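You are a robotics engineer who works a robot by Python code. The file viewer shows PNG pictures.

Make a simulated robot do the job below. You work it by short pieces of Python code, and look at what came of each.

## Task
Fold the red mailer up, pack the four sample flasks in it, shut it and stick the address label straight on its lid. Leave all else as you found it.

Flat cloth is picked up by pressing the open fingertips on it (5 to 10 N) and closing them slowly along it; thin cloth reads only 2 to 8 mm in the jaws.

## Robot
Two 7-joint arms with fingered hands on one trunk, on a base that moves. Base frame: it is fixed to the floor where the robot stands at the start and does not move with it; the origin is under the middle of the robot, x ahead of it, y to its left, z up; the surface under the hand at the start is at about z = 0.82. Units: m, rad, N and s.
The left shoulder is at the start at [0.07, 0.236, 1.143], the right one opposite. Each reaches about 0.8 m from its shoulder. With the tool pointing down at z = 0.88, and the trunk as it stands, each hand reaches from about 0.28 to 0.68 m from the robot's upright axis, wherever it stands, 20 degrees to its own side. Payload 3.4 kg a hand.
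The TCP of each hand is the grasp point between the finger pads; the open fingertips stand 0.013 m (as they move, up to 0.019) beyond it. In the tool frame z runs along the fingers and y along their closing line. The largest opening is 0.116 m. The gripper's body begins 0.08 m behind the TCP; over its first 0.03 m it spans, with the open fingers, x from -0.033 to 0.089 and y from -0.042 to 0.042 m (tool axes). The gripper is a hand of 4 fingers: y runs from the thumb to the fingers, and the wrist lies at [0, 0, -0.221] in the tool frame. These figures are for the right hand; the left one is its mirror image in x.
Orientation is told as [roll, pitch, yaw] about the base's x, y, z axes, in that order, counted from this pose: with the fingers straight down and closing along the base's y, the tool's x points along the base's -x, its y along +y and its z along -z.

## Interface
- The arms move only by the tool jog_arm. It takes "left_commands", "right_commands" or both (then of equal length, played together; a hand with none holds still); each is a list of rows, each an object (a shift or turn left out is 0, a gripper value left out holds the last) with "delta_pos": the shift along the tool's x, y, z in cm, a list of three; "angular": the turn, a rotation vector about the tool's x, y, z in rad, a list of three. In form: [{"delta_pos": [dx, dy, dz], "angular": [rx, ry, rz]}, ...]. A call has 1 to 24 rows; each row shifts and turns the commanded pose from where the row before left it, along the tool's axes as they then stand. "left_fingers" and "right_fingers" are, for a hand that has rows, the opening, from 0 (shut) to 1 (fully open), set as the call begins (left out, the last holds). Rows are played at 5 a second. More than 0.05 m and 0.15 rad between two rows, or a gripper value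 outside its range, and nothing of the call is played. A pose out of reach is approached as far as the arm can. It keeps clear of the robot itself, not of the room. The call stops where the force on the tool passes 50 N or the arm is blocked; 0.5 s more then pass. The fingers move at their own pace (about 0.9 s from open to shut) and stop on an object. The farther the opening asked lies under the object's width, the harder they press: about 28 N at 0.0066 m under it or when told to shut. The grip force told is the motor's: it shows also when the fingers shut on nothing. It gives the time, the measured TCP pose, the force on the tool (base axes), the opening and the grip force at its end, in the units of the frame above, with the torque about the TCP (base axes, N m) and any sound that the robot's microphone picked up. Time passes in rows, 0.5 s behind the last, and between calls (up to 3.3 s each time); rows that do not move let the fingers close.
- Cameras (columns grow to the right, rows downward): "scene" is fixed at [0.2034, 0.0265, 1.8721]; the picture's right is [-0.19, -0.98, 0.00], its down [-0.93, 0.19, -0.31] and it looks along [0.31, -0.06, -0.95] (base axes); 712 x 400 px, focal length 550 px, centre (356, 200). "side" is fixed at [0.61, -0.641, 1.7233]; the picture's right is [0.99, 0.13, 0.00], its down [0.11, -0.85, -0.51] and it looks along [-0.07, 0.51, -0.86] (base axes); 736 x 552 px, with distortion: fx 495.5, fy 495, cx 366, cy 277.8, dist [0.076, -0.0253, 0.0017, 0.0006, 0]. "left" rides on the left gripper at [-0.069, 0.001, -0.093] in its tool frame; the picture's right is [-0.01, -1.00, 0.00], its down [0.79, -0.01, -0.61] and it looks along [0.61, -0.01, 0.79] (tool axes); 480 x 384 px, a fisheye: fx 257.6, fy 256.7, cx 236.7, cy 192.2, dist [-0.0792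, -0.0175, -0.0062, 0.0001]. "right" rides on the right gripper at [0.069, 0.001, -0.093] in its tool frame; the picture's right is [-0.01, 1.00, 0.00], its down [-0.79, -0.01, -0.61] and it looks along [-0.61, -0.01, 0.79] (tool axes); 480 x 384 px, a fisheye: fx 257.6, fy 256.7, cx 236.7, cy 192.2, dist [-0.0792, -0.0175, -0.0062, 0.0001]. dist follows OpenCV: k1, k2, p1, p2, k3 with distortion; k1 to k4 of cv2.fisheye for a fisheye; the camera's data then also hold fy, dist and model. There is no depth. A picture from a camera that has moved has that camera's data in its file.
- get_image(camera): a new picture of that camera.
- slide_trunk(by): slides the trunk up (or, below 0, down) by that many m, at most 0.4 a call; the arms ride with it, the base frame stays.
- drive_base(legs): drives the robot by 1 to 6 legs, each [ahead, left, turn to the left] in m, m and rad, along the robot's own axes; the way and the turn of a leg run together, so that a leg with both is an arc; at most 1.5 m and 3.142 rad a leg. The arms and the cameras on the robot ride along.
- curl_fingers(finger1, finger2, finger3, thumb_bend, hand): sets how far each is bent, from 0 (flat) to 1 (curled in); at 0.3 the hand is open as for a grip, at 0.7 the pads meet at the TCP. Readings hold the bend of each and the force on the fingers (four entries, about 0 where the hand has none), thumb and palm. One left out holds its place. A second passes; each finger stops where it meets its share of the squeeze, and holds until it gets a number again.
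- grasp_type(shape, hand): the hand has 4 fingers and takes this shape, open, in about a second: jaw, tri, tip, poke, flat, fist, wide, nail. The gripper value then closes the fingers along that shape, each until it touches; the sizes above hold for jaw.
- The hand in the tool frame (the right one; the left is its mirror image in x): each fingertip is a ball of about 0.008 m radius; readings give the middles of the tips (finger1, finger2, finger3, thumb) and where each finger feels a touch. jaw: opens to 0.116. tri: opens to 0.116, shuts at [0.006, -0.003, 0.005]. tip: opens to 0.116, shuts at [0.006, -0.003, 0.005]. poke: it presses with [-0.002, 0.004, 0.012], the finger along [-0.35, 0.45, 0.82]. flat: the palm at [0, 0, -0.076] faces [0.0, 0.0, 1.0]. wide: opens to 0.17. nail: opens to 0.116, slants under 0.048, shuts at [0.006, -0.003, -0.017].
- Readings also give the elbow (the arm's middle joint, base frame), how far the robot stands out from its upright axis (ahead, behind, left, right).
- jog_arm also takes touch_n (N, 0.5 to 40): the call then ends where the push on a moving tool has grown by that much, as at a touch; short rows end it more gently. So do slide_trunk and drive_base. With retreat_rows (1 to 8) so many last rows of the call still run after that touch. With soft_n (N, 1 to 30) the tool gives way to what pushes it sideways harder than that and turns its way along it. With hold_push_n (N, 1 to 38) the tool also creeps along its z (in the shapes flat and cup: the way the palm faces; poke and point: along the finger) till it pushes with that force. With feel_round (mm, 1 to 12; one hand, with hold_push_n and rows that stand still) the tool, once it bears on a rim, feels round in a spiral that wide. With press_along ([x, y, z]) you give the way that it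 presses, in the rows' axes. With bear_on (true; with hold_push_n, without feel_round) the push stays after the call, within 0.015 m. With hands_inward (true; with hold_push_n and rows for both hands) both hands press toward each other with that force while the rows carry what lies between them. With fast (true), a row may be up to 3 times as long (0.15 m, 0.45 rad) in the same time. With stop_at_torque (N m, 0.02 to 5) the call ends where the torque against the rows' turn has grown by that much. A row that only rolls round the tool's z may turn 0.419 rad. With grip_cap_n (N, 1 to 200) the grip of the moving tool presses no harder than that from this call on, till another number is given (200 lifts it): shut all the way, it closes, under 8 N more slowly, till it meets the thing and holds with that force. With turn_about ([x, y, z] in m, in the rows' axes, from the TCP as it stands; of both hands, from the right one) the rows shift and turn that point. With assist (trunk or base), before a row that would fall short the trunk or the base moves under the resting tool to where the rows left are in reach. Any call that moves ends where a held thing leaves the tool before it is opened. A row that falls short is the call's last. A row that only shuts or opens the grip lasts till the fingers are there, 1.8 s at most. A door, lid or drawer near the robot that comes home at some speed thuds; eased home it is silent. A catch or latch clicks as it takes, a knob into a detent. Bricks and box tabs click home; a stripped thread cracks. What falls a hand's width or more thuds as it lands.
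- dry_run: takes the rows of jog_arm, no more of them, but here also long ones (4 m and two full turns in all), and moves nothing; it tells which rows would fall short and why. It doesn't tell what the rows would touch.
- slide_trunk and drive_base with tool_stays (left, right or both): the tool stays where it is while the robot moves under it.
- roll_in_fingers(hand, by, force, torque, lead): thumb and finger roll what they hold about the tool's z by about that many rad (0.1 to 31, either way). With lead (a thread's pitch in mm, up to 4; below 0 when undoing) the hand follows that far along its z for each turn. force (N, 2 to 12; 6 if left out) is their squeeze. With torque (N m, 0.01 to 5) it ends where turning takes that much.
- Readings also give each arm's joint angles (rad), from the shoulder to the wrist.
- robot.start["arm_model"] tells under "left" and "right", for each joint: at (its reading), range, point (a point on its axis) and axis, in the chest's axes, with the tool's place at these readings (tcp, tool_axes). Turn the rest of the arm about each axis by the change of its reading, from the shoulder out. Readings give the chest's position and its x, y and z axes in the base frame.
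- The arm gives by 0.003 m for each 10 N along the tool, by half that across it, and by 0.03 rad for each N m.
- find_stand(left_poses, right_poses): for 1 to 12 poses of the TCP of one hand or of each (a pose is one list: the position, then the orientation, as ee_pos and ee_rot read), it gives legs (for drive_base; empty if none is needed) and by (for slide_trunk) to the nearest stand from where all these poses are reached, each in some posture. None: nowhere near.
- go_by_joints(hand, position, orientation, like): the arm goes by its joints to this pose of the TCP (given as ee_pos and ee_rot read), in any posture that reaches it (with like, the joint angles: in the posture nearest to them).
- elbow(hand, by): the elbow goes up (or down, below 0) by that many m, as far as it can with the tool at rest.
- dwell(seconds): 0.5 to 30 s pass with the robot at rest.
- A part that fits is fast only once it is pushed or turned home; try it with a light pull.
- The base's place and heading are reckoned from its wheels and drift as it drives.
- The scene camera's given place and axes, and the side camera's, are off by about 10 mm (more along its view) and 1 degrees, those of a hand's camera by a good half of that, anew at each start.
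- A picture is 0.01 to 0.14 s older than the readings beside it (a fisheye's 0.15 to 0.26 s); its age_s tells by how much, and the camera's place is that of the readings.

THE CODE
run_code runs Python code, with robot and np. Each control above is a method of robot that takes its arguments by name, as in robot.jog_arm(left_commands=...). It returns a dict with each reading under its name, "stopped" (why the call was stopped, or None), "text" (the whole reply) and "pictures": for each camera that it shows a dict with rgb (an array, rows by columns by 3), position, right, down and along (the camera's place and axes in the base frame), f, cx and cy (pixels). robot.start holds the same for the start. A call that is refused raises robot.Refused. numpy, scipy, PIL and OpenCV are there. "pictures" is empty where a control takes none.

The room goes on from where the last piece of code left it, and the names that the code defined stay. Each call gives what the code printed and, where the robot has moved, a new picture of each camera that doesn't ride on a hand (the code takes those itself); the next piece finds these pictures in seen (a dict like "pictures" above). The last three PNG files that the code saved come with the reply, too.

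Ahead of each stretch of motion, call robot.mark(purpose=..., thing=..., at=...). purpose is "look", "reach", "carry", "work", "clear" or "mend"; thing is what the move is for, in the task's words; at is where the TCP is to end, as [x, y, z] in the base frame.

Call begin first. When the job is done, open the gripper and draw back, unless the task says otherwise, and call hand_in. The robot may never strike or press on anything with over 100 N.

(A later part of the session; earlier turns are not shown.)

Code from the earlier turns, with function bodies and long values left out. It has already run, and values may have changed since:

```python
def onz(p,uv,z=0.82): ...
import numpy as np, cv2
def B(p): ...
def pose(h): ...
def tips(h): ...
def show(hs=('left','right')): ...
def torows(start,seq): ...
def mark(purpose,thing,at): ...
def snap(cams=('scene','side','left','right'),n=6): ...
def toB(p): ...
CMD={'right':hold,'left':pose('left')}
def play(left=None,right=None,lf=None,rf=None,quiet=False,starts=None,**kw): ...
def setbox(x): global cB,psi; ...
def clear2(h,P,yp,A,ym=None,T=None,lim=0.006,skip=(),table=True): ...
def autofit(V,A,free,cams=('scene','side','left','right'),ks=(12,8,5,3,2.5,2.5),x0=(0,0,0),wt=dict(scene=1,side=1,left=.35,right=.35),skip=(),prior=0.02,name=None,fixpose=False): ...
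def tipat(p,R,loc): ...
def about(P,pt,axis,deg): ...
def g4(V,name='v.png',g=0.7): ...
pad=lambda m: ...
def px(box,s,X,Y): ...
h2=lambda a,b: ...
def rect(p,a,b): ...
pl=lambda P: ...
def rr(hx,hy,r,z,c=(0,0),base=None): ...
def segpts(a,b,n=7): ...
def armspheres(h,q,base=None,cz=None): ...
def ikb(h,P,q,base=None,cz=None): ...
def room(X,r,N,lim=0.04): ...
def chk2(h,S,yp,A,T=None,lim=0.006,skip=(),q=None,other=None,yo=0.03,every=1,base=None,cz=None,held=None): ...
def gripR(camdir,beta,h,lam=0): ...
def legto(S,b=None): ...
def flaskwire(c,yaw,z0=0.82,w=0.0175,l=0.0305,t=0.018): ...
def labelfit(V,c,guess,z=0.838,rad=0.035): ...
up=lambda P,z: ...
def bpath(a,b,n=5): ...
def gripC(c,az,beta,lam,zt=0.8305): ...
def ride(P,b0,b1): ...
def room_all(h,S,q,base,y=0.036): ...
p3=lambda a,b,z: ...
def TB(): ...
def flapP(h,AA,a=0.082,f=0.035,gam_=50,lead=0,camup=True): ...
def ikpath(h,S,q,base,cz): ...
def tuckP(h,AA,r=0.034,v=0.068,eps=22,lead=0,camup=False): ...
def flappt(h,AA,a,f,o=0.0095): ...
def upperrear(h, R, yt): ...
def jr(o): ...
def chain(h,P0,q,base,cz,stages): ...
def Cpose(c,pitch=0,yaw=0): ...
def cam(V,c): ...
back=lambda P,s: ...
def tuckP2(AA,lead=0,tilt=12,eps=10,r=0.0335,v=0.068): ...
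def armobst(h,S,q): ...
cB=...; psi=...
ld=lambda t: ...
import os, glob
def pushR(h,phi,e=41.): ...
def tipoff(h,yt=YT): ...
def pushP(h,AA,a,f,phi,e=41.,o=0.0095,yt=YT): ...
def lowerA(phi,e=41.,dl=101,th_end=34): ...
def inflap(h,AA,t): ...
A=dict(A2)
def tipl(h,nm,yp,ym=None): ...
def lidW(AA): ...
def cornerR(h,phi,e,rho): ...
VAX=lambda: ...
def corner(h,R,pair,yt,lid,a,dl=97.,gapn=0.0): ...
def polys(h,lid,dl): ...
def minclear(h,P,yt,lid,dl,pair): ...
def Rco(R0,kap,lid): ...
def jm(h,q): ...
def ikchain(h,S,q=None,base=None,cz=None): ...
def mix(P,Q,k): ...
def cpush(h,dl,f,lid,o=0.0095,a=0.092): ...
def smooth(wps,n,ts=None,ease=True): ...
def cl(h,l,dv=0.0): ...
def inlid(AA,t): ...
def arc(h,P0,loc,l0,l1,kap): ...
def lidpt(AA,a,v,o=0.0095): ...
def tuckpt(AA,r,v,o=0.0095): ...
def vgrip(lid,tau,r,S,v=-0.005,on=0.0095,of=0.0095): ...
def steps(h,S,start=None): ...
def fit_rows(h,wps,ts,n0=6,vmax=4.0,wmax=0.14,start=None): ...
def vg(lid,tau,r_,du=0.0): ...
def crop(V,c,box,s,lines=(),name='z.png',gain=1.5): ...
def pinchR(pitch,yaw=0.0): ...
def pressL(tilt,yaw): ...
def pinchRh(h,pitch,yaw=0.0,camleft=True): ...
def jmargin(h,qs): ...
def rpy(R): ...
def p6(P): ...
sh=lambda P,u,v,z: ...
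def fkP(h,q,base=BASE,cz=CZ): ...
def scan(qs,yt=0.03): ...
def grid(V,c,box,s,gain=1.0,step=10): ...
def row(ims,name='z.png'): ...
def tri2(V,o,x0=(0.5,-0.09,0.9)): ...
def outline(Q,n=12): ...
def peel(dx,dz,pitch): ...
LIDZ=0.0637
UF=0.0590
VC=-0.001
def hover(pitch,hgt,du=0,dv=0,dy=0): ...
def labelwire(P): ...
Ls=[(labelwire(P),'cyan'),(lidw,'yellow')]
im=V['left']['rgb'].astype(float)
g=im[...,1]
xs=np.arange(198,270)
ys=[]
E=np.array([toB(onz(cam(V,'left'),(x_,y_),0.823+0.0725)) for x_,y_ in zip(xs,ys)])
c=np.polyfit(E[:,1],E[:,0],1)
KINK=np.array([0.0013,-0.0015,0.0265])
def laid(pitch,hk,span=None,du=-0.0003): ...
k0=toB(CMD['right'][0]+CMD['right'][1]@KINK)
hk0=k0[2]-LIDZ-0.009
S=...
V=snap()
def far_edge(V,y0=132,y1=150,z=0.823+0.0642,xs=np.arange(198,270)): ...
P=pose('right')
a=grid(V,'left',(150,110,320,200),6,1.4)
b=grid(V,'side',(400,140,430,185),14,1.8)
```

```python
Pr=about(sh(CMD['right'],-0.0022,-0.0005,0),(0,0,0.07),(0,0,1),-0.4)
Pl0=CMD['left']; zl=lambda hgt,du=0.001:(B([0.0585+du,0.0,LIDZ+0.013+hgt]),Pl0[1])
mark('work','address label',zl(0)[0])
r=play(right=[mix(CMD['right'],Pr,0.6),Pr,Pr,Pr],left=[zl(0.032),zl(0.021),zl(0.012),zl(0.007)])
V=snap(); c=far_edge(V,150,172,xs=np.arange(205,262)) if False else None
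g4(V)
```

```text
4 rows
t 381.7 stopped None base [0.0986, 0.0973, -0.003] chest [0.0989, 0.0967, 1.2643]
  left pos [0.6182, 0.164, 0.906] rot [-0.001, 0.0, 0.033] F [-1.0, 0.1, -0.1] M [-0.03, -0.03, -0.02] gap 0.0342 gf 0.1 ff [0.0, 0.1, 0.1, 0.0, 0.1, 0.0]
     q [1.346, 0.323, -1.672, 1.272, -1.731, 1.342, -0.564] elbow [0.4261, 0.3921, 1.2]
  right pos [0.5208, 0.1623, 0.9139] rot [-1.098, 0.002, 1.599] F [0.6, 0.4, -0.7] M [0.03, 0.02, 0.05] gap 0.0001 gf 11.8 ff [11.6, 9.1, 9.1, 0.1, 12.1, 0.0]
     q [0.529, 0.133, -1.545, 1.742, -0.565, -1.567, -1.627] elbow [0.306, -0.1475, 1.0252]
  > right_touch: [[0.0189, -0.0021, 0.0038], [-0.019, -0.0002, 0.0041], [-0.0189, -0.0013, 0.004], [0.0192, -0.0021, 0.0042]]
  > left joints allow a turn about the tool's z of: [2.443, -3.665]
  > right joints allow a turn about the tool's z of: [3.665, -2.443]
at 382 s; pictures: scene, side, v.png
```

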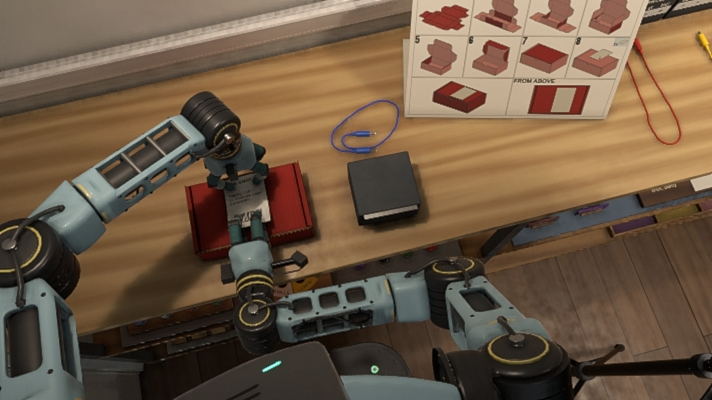

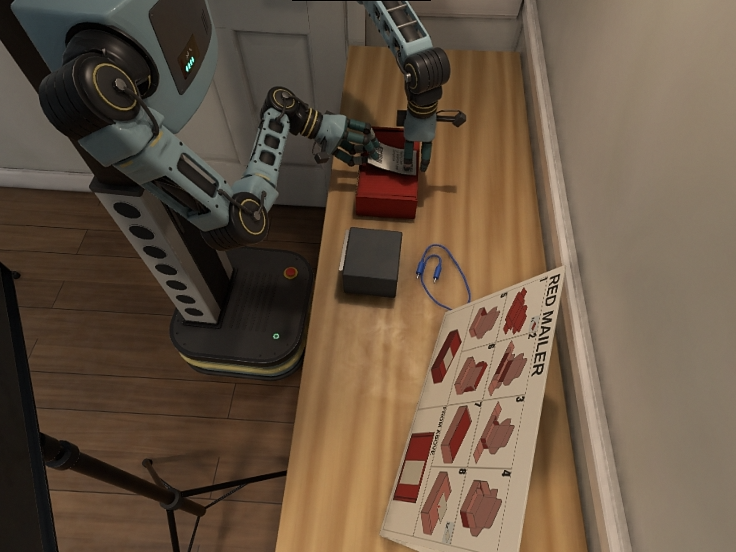

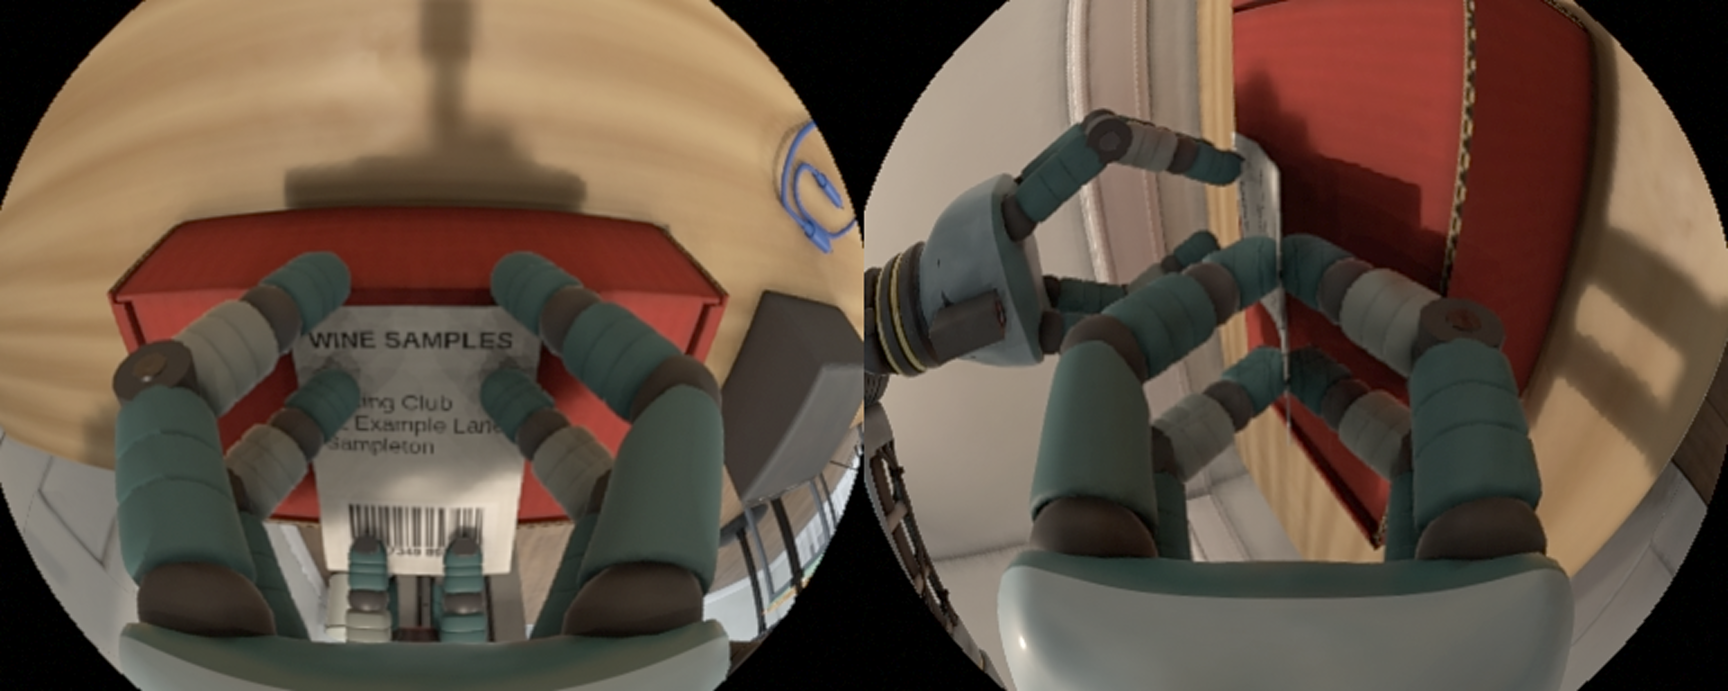

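```python
c=far_edge(V,163,178,xs=np.arange(190,275))
g=V['left']['rgb'].astype(float)[...,1]
for y_ in (195,200):
    rowp=g[y_]; xl=150+np.argmax(np.diff(rowp[150:180]))+0.5; xr=285+np.argmin(np.diff(rowp[285:315]))+0.5
    print([(1000*toB(onz(cam(V,'left'),(x_,y_),0.823+0.065))).round(1).tolist() for x_ in (xl,xr)])
x,T,A2=autofit(V,A,[],cams=('left',),name='c_.png'); os.remove('c_.png'); os.remove('h_c_.png')
assert abs(np.degrees(c[0]))<1.2 and 0.056<c[1]<0.0615
r=play(left=[zl(0.004),zl(0.001),zl(-0.0015),zl(-0.0035),zl(-0.005)],touch_n=6)
V=snap(); g4(V); show(('right',)); c=far_edge(V,168,186,xs=np.arange(200,268))
```

```text
far edge: slope deg 0.05 u 59.1
[[43.4, 35.9, 65.0], [43.8, -39.3, 65.0]]
[[39.9, 36.5, 65.0], [40.3, -39.9, 65.0]]
pose [-0.0019 -0.0007  0.0013] {} n 160 med 0.15
5 rows
t 383.1 stopped stopped in row 4 (left hand): the force on the tool changed by as much as was asked; the commanded pose now lies on the row's line, as far along as the tool got base [0.0986, 0.0973, -0.003] chest [0.0988, 0.0967, 1.2642]
  left pos [0.6186, 0.1623, 0.9011] rot [-0.003, 0.0, 0.033] F [0.5, -0.1, 1.2] M [-0.02, 0.01, -0.02] gap 0.0343 gf 0.2 ff [0.0, 0.3, 1.6, 0.0, 0.0, 0.0]
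     q [1.339, 0.318, -1.672, 1.262, -1.733, 1.335, -0.567] elbow [0.4263, 0.3916, 1.1946]
  > left_touch: [-, -, [0.0143, -0.0265, 0.0147], -]
  > right_touch: [[0.0191, -0.0025, 0.0038], [-0.0191, 0.0004, 0.0029], [-0.0175, -0.001, 0.0047], [0.0195, -0.0025, 0.004]]
  > left joints allow a turn about the tool's z of: [2.443, -3.665]
  > stopped in row 4 (left hand): the force on the tool changed by as much as was asked; the commanded pose now lies on the row's line, as far along as the tool got
t 383.1 stopped stopped in row 4 (left hand): the force on the tool changed by as much as was asked; the commanded pose now lies on the row's line, as far along as the tool got base [0.0986, 0.0973, -0.003] chest [0.0988, 0.0967, 1.2642]
  right pos [0.5209, 0.1623, 0.9138] rot [-1.098, 0.0, 1.599] F [0.7, -0.4, -0.2] M [-0.01, 0.0, 0.03] gap 0.0001 gf 11.7 ff [12.2, 8.7, 9.5, 0.1, 11.7, 0.1]
     q [0.531, 0.133, -1.543, 1.742, -0.565, -1.567, -1.625] elbow [0.3089, -0.1486, 1.0263]
  > left_touch: [-, -, [0.0143, -0.0265, 0.0147], -]
  > right_touch: [[0.0191, -0.0025, 0.0038], [-0.0191, 0.0004, 0.0029], [-0.0175, -0.001, 0.0047], [0.0195, -0.0025, 0.004]]
  > left joints allow a turn about the tool's z of: [2.443, -3.665]
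  > stopped in row 4 (left hand): the force on the tool changed by as much as was asked; the commanded pose now lies on the row's line, as far along as the tool got
far edge: slope deg -0.41 u 56.9
at 383 s; pictures: scene, side, v.png
```

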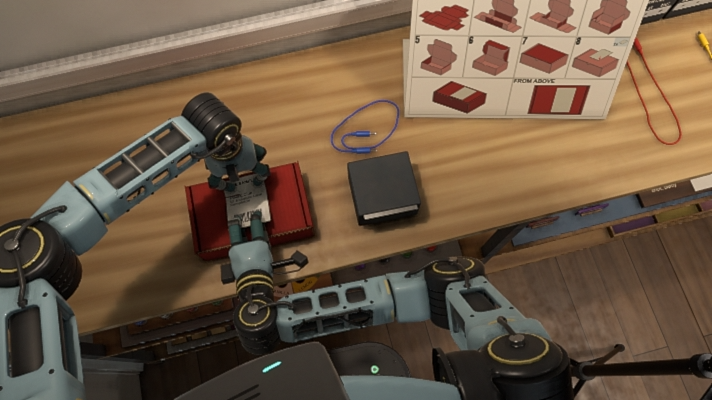

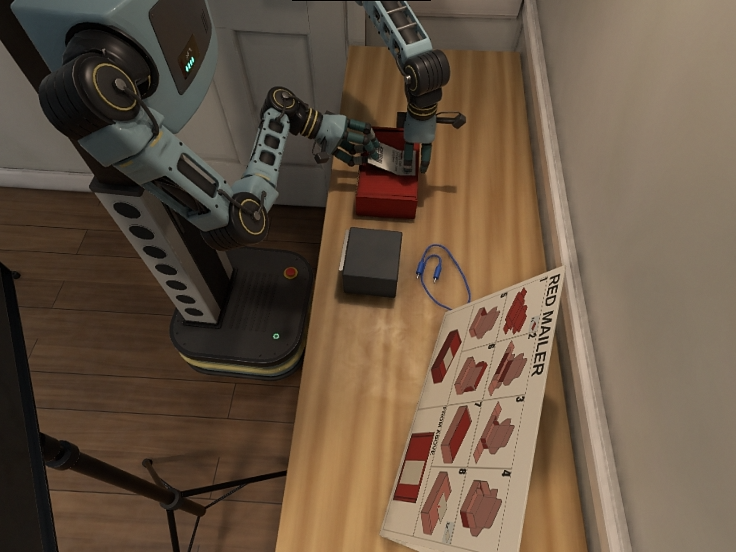

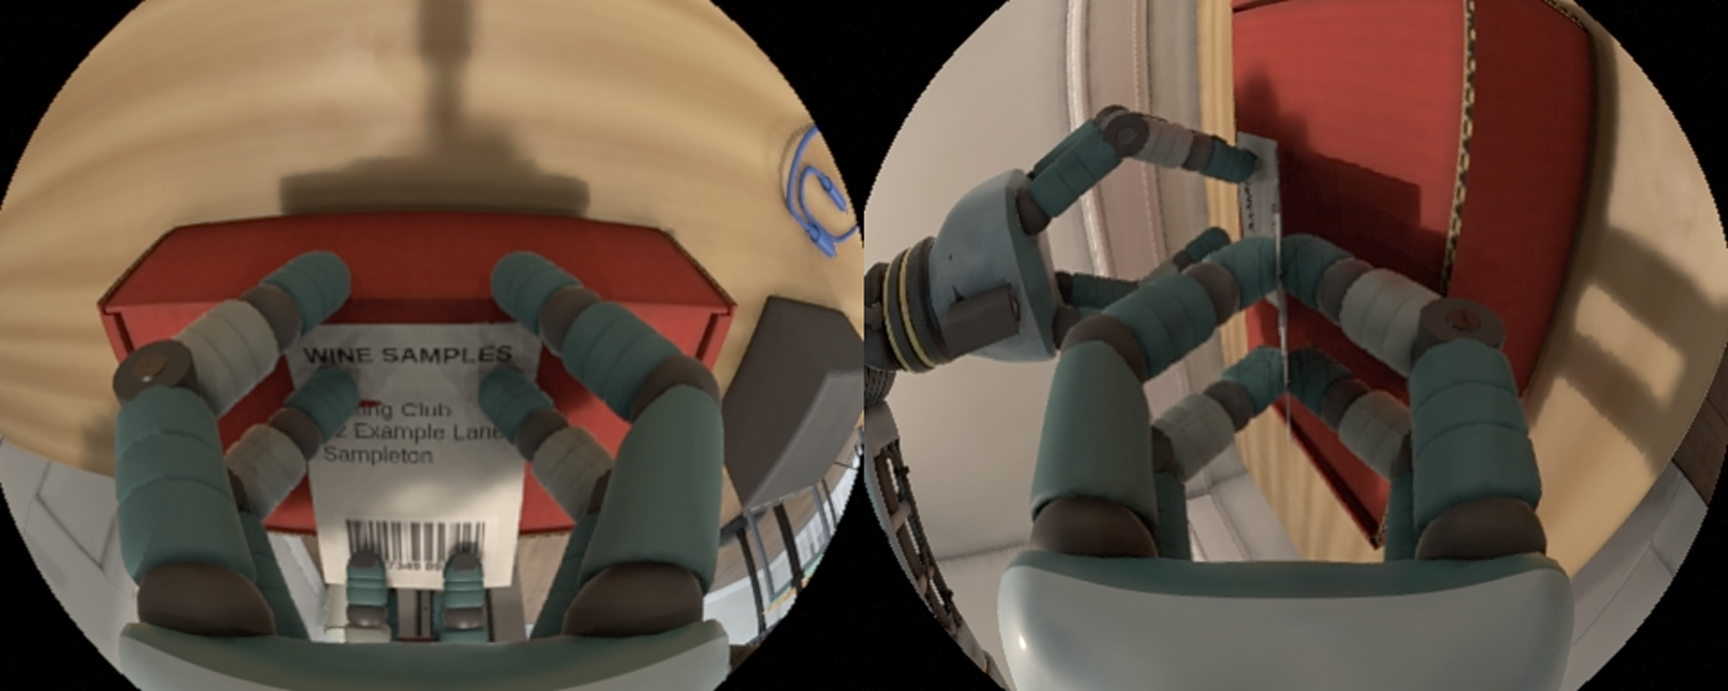

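```python
Pr=CMD['right']; Pl=up(CMD['left'],-0.002)
b1=back(Pr,0.008); S=[Pr,back(Pr,0.002),b1,sh(b1,-0.010,0,0.002),sh(b1,-0.022,0,0.002),sh(b1,-0.033,0,0.000),sh(b1,-0.040,0,-0.002)]
print([clear2('right',P,0.0125,A,lim=0.008) for P in S])
mark('clear','address label',S[-1][0])
r=play(right=S,left=[Pl],rf=0.009/0.116)
V=snap(); g4(V); c=far_edge(V,168,186,xs=np.arange(200,268))
row([grid(V,'scene',(175,150,325,270),6,1.5),grid(V,'side',(335,115,435,215),8,1.5)],'z2.png')
```

```text
['f1d-front:2 f2d-front:2 f1d-lid:3 f1t-lid:6 f2d-lid:3 f2t-lid:6 f1d-tuck:3 f2d-tuck:3', 'f1d-front:3 f2d-front:3 f1d-lid:5 f1t-lid:7 f2d-lid:5 f2t-lid:7 f1d-tuck:5 f2d-tuck:5', 'f1d-front:7 f2d-front:7 f1d-lid:8 f2d-lid:8 f1d-tuck:8 f2d-tuck:8', '', '', '', '']
7 rows
t 385.2 stopped None base [0.0986, 0.0973, -0.003] chest [0.0987, 0.0965, 1.2643]
  left pos [0.6203, 0.1634, 0.9001] rot [0.001, 0.0, 0.03] F [-0.4, -0.3, -0.3] M [0.01, -0.01, 0.01] gap 0.0343 gf 0.0 ff [0.0, 0.0, 0.1, 0.0, 0.0, 0.1]
     q [1.335, 0.311, -1.677, 1.251, -1.737, 1.333, -0.571] elbow [0.427, 0.3871, 1.195]
  right pos [0.4737, 0.1592, 0.9158] rot [-1.098, 0.002, 1.599] F [-0.2, -0.3, 0.0] M [0.02, 0.02, 0.0] gap 0.0087 gf 0.1 ff [1.0, 0.1, 0.0, 0.0, 0.3, 0.1]
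     q [0.469, 0.141, -1.616, 1.827, -0.641, -1.669, -1.616] elbow [0.2868, -0.1483, 1.0167]
  > right_touch: [[0.021, -0.0011, 0.0035], -, -, [0.0153, -0.0029, 0.0034]]
  > left joints allow a turn about the tool's z of: [2.443, -3.665]
  > right joints allow a turn about the tool's z of: [4.887, -2.443]
far edge: slope deg -0.27 u 66.0
at 385 s; pictures: scene, side, v.png, z2.png
```

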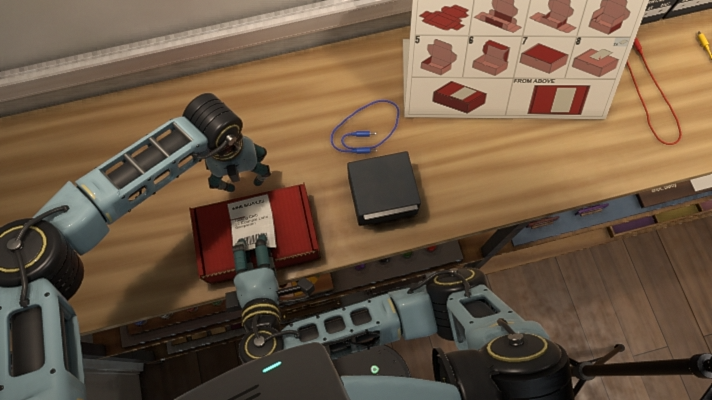

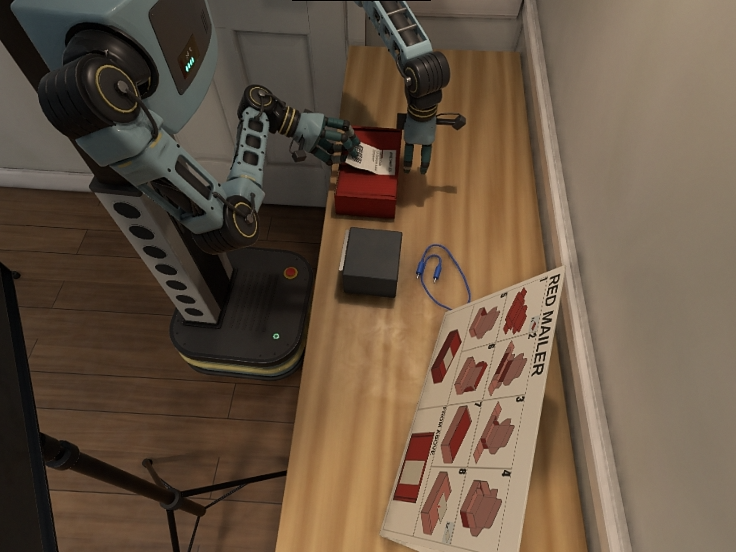

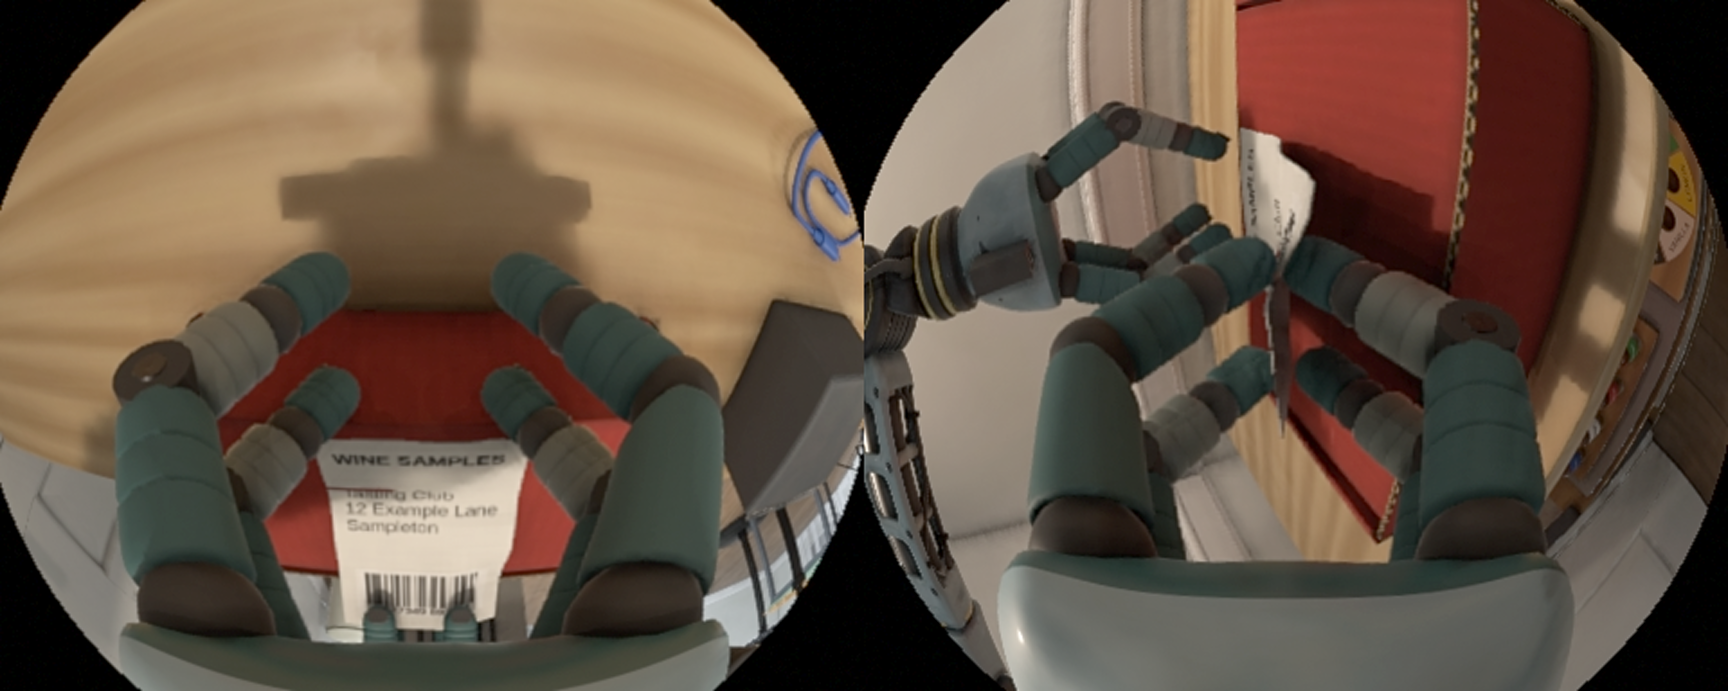

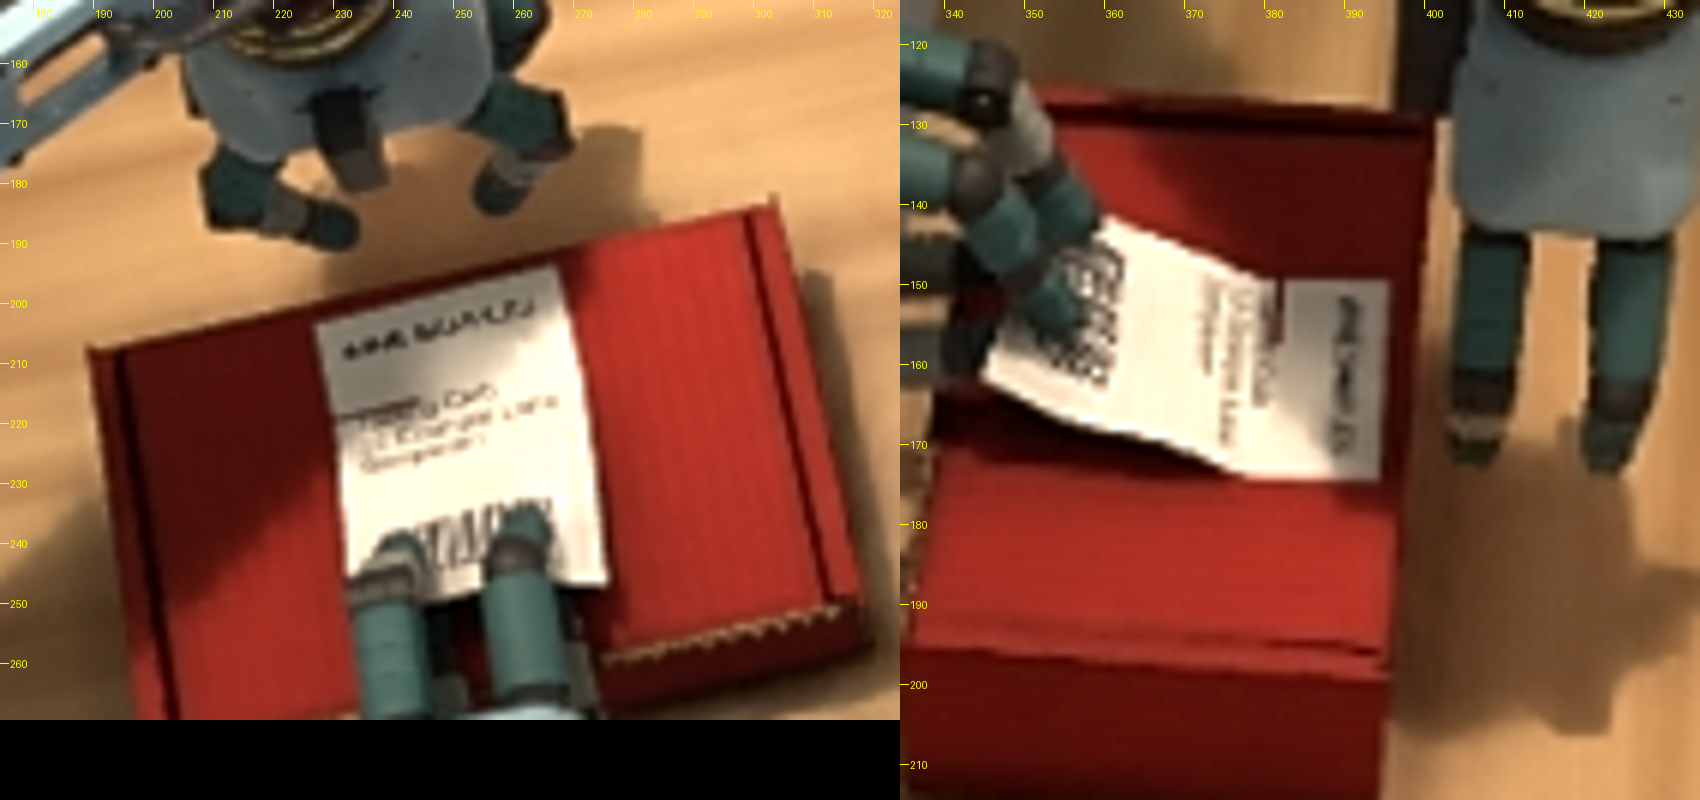

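```python
print(r['text'])
a=grid(V,'right',(170,50,310,260),5,1.5); b=grid(V,'left',(150,220,320,384),6,1.2); row([a,b],'z2.png')
x,T,A2=autofit(V,A,[],cams=('scene','side','left','right'),x0=np.array([-0.045,-0.002,0]),name='c_.png'); os.remove('h_c_.png')
```

```text
t: 385.2
left_ee_pos: [0.6203, 0.1634, 0.9001]
left_ee_rot: [0.001, 0.0, 0.03]
left_wrist_force: [-0.4, -0.3, -0.3]
left_moment: [0.01, -0.01, 0.01]
left_finger_gap: 0.0343
left_grasp_force: 0.0
left_shape: wide
left_bend: [0.59, 0.58, 0.58, 0.58]
left_finger forces: [0.0, 0.0, 0.1, 0.0, 0.0, 0.1]
left_fingertips: [[-0.0189, 0.0249, 0.0034], [0.0192, 0.0253, 0.0052], [0.0193, -0.025, 0.0051], [-0.0182, -0.0257, 0.0053]]
left_joint angles: [1.335, 0.311, -1.677, 1.251, -1.737, 1.333, -0.571]
left_elbow: [0.427, 0.3871, 1.195]
right_ee_pos: [0.4737, 0.1592, 0.9158]
right_ee_rot: [-1.098, 0.002, 1.599]
right_wrist_force: [-0.2, -0.3, 0.0]
right_moment: [0.02, 0.02, 0.0]
right_finger_gap: 0.0087
right_grasp_force: 0.1
right_shape: jaw
right_bend: [0.71, 0.69, 0.69, 0.67]
right_finger forces: [1.0, 0.1, 0.0, 0.0, 0.3, 0.1]
right_fingertips: [[0.0192, 0.006, 0.0034], [-0.0188, 0.01, 0.0042], [-0.0188, -0.0111, 0.0048], [0.0192, -0.0099, 0.0037]]
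right_touch: [[0.021, -0.0011, 0.0035], -, -, [0.0153, -0.0029, 0.0034]]
right_joint angles: [0.469, 0.141, -1.616, 1.827, -0.641, -1.669, -1.616]
right_elbow: [0.2868, -0.1483, 1.0167]
left joints allow a turn about the tool's z of: [2.443, -3.665]
right joints allow a turn about the tool's z of: [4.887, -2.443]
trunk travel left (down, up): [-0.77, 0.17]
robot x, y, heading: [0.0986, 0.0973, -0.003]
stands out: [0.619, 0.263, 0.361, 0.304]
chest position: [0.0987, 0.0965, 1.2643]
chest axes: [[1.0, 0.0023, -0.0026], [-0.0023, 1.0, -0.0003], [0.0026, 0.0003, 1.0]]
pose [-0.0466 -0.0018 -0.0204] {} n 937 med 0.65
at 385 s; pictures: z2.png, c_.png
```

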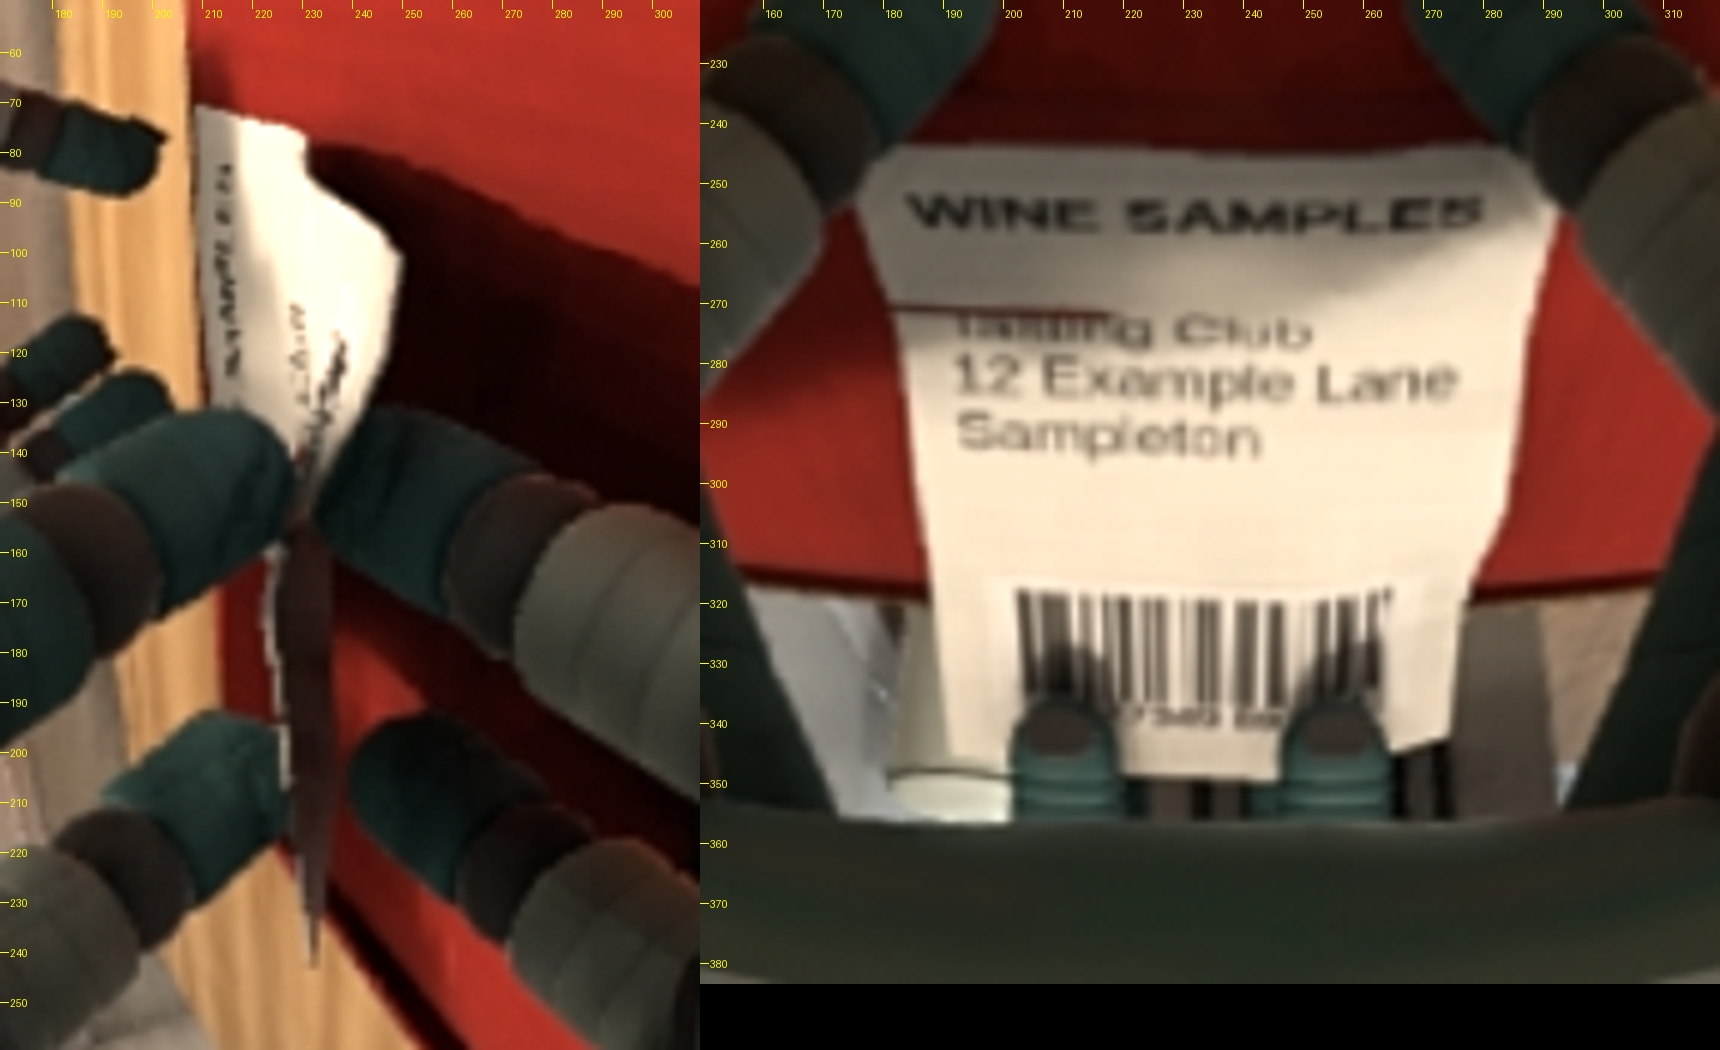

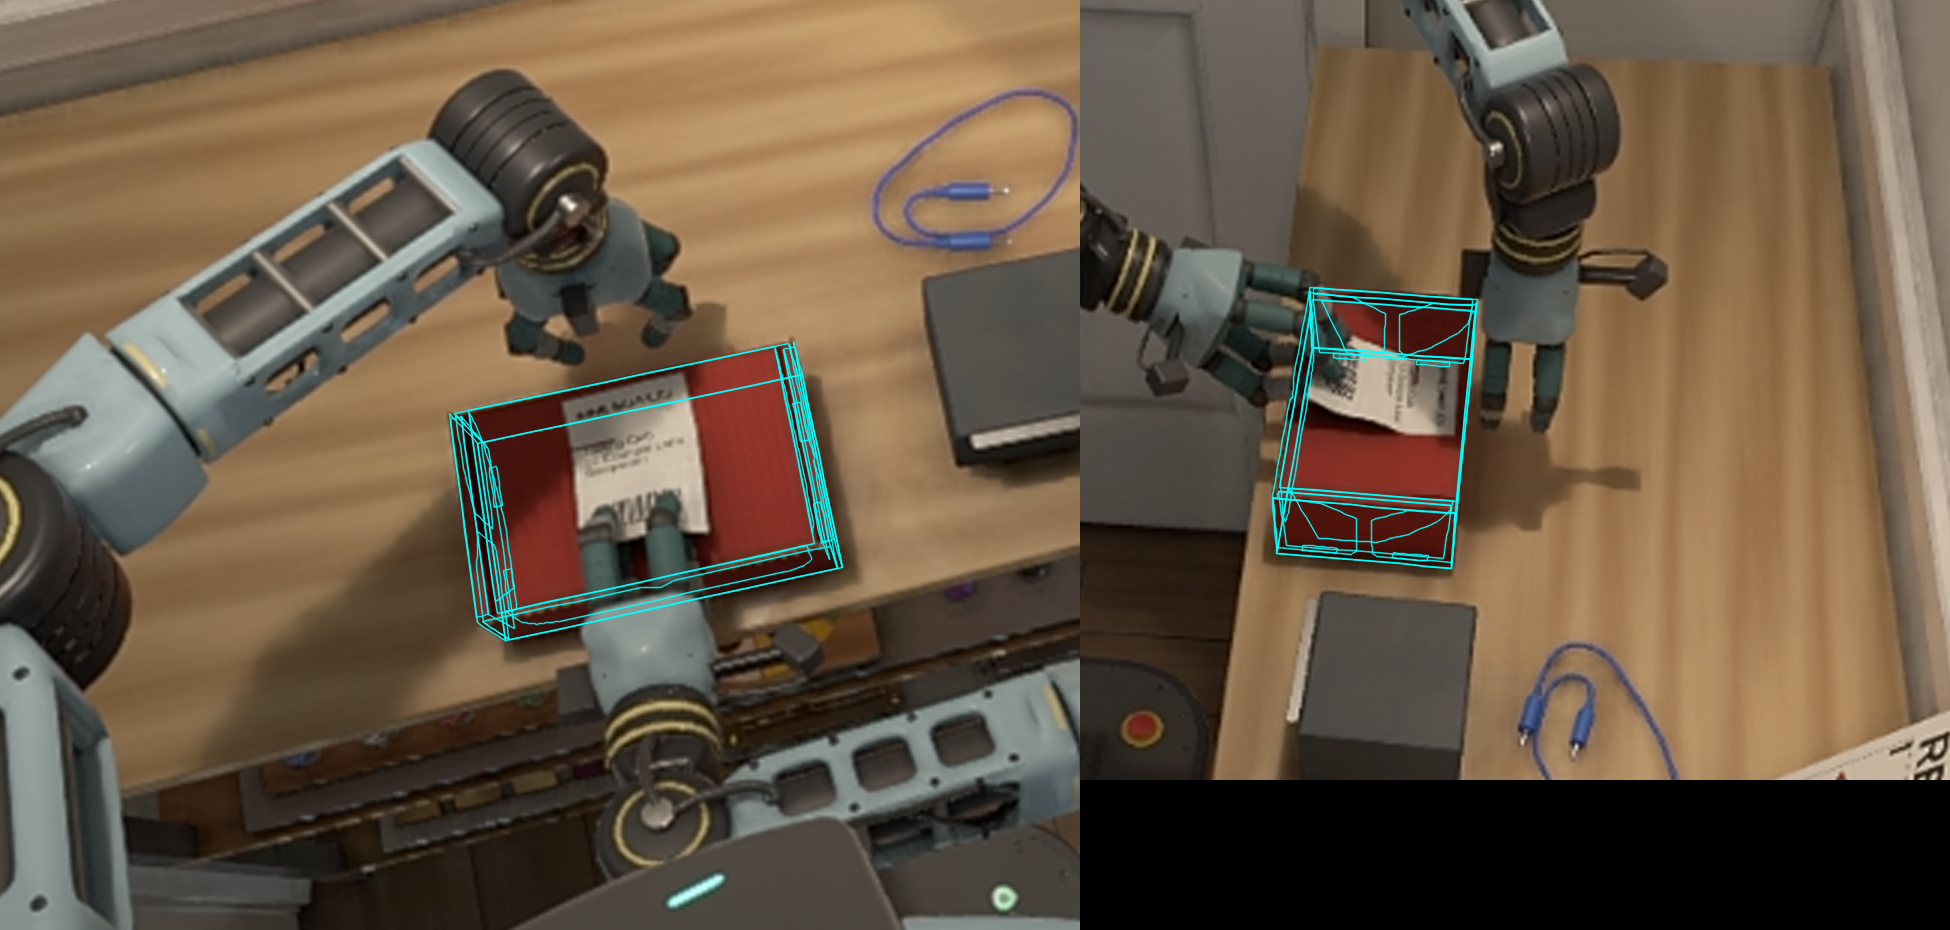

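```python
V=snap()
show(('left','right'))
g4(V)
print(x, cB, psi)
import inspect
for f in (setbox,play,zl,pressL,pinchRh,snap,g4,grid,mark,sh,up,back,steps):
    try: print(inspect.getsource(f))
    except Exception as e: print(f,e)
```

```text
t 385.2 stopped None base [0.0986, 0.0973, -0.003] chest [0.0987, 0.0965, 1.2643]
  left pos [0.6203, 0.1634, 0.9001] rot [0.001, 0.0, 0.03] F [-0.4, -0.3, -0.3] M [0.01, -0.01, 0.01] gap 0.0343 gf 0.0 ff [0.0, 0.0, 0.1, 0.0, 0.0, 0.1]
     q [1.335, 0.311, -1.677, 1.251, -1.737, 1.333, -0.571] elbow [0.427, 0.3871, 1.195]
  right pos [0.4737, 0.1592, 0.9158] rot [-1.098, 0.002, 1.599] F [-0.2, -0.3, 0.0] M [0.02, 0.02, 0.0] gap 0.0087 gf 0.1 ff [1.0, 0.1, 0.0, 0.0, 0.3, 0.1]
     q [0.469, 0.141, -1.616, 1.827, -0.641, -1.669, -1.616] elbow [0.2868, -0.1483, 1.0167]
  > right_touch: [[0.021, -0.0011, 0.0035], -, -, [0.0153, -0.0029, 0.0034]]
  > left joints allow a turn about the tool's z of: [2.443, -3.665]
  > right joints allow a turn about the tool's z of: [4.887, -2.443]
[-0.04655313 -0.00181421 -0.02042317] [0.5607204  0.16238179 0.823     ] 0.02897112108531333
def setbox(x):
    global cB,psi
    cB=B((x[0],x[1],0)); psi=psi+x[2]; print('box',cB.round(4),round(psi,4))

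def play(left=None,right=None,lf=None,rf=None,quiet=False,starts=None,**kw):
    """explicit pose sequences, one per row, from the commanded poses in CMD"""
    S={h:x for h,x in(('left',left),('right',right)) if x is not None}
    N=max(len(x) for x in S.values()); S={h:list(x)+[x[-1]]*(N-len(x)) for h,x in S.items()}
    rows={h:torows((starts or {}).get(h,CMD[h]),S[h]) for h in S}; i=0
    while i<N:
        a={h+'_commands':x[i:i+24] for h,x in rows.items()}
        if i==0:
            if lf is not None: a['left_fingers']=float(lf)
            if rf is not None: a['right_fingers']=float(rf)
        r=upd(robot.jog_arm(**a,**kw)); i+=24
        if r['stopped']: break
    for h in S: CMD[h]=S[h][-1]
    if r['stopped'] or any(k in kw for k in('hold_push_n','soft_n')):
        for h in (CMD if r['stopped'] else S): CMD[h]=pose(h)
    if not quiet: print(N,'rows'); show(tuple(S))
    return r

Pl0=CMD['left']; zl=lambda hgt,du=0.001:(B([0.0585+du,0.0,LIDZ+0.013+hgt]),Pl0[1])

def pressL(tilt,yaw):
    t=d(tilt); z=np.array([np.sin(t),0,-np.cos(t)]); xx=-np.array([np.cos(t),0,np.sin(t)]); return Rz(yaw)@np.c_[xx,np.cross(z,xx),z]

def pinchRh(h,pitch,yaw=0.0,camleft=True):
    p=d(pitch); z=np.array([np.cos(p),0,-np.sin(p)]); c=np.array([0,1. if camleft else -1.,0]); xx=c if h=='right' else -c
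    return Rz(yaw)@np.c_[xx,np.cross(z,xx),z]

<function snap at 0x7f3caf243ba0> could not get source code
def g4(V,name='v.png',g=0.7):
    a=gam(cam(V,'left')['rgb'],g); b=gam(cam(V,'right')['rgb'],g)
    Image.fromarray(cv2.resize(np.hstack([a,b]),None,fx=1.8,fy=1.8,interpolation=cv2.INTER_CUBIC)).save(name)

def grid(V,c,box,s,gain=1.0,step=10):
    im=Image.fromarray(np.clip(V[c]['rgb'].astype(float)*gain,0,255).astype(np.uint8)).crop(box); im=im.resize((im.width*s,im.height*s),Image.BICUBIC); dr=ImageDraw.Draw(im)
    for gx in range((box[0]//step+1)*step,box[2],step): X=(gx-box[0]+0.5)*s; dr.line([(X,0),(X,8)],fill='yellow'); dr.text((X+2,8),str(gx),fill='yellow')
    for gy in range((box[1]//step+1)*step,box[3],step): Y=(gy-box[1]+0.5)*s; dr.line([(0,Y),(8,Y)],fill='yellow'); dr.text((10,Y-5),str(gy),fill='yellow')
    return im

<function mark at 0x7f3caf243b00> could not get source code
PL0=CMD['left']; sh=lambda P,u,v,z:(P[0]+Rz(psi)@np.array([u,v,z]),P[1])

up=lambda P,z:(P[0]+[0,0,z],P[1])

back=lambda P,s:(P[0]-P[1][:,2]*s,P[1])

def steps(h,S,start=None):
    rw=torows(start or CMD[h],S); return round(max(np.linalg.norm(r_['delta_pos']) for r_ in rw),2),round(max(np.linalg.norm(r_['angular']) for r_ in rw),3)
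at 385 s; pictures: v.png
```

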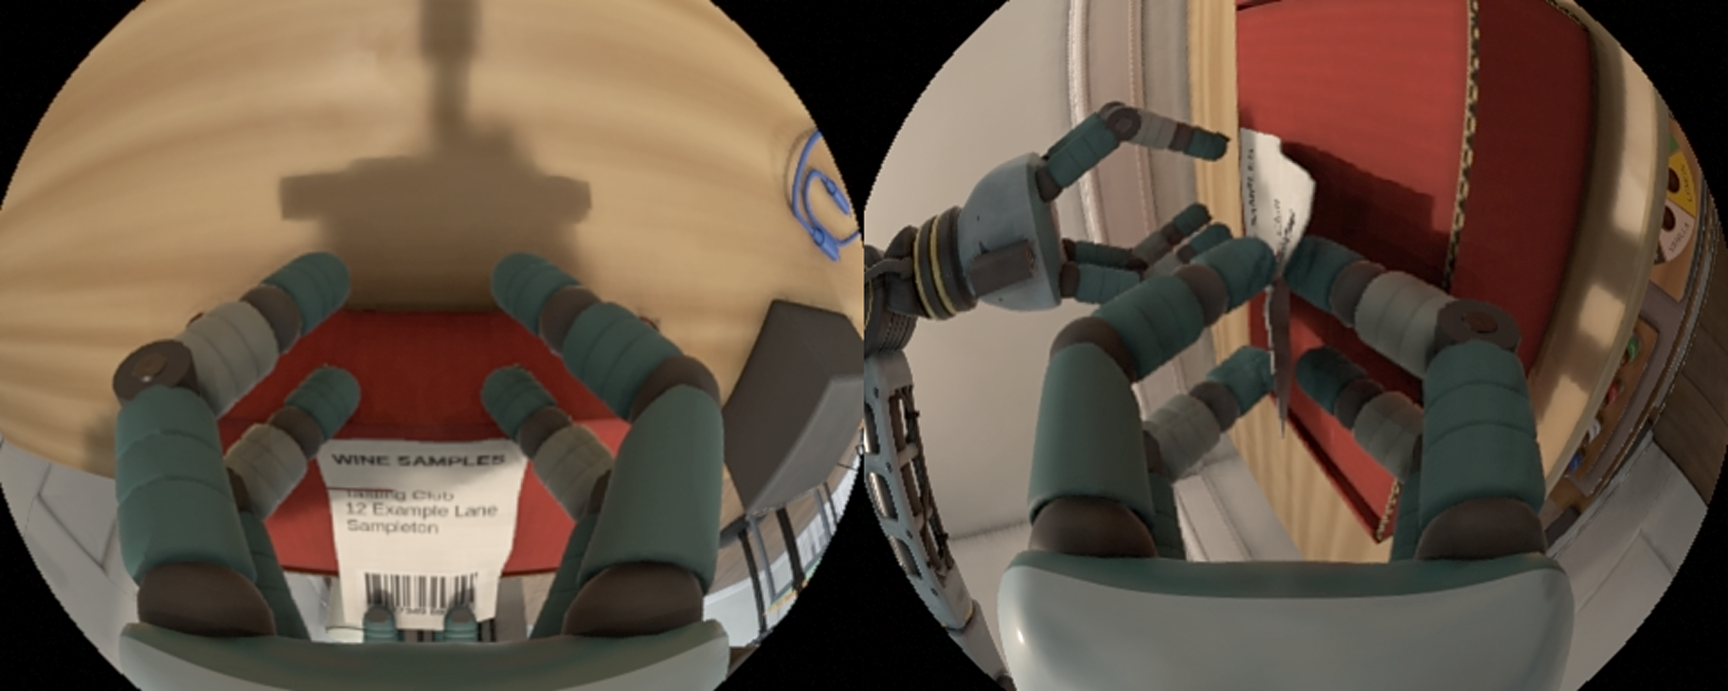

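```python
a=grid(V,'right',(160,50,320,260),5,1.5); b=grid(V,'left',(160,220,320,380),6,1.3)
row([a,b],'a.png')
x2,T,A2=autofit(V,A,[],x0=x,name='b.png')
print(x2)
print(tips('right'),tips('left'))
```

```text
pose [-0.0465 -0.0018 -0.0202] {} n 935 med 0.63
[-0.04654589 -0.00183811 -0.0201797 ]
[[0.47453646 0.14000221 0.90894834]
 [0.47235625 0.17794789 0.90494685]
 [0.48249382 0.17827093 0.92345888]
 [0.48204028 0.14024195 0.92296744]] [[0.63844451 0.1888591  0.8967249 ]
 [0.6003496  0.18811789 0.8949253 ]
 [0.60175842 0.13783745 0.894975  ]
 [0.63926254 0.13826279 0.8947743 ]]
at 385 s; pictures: a.png, b.png, h_b.png
```

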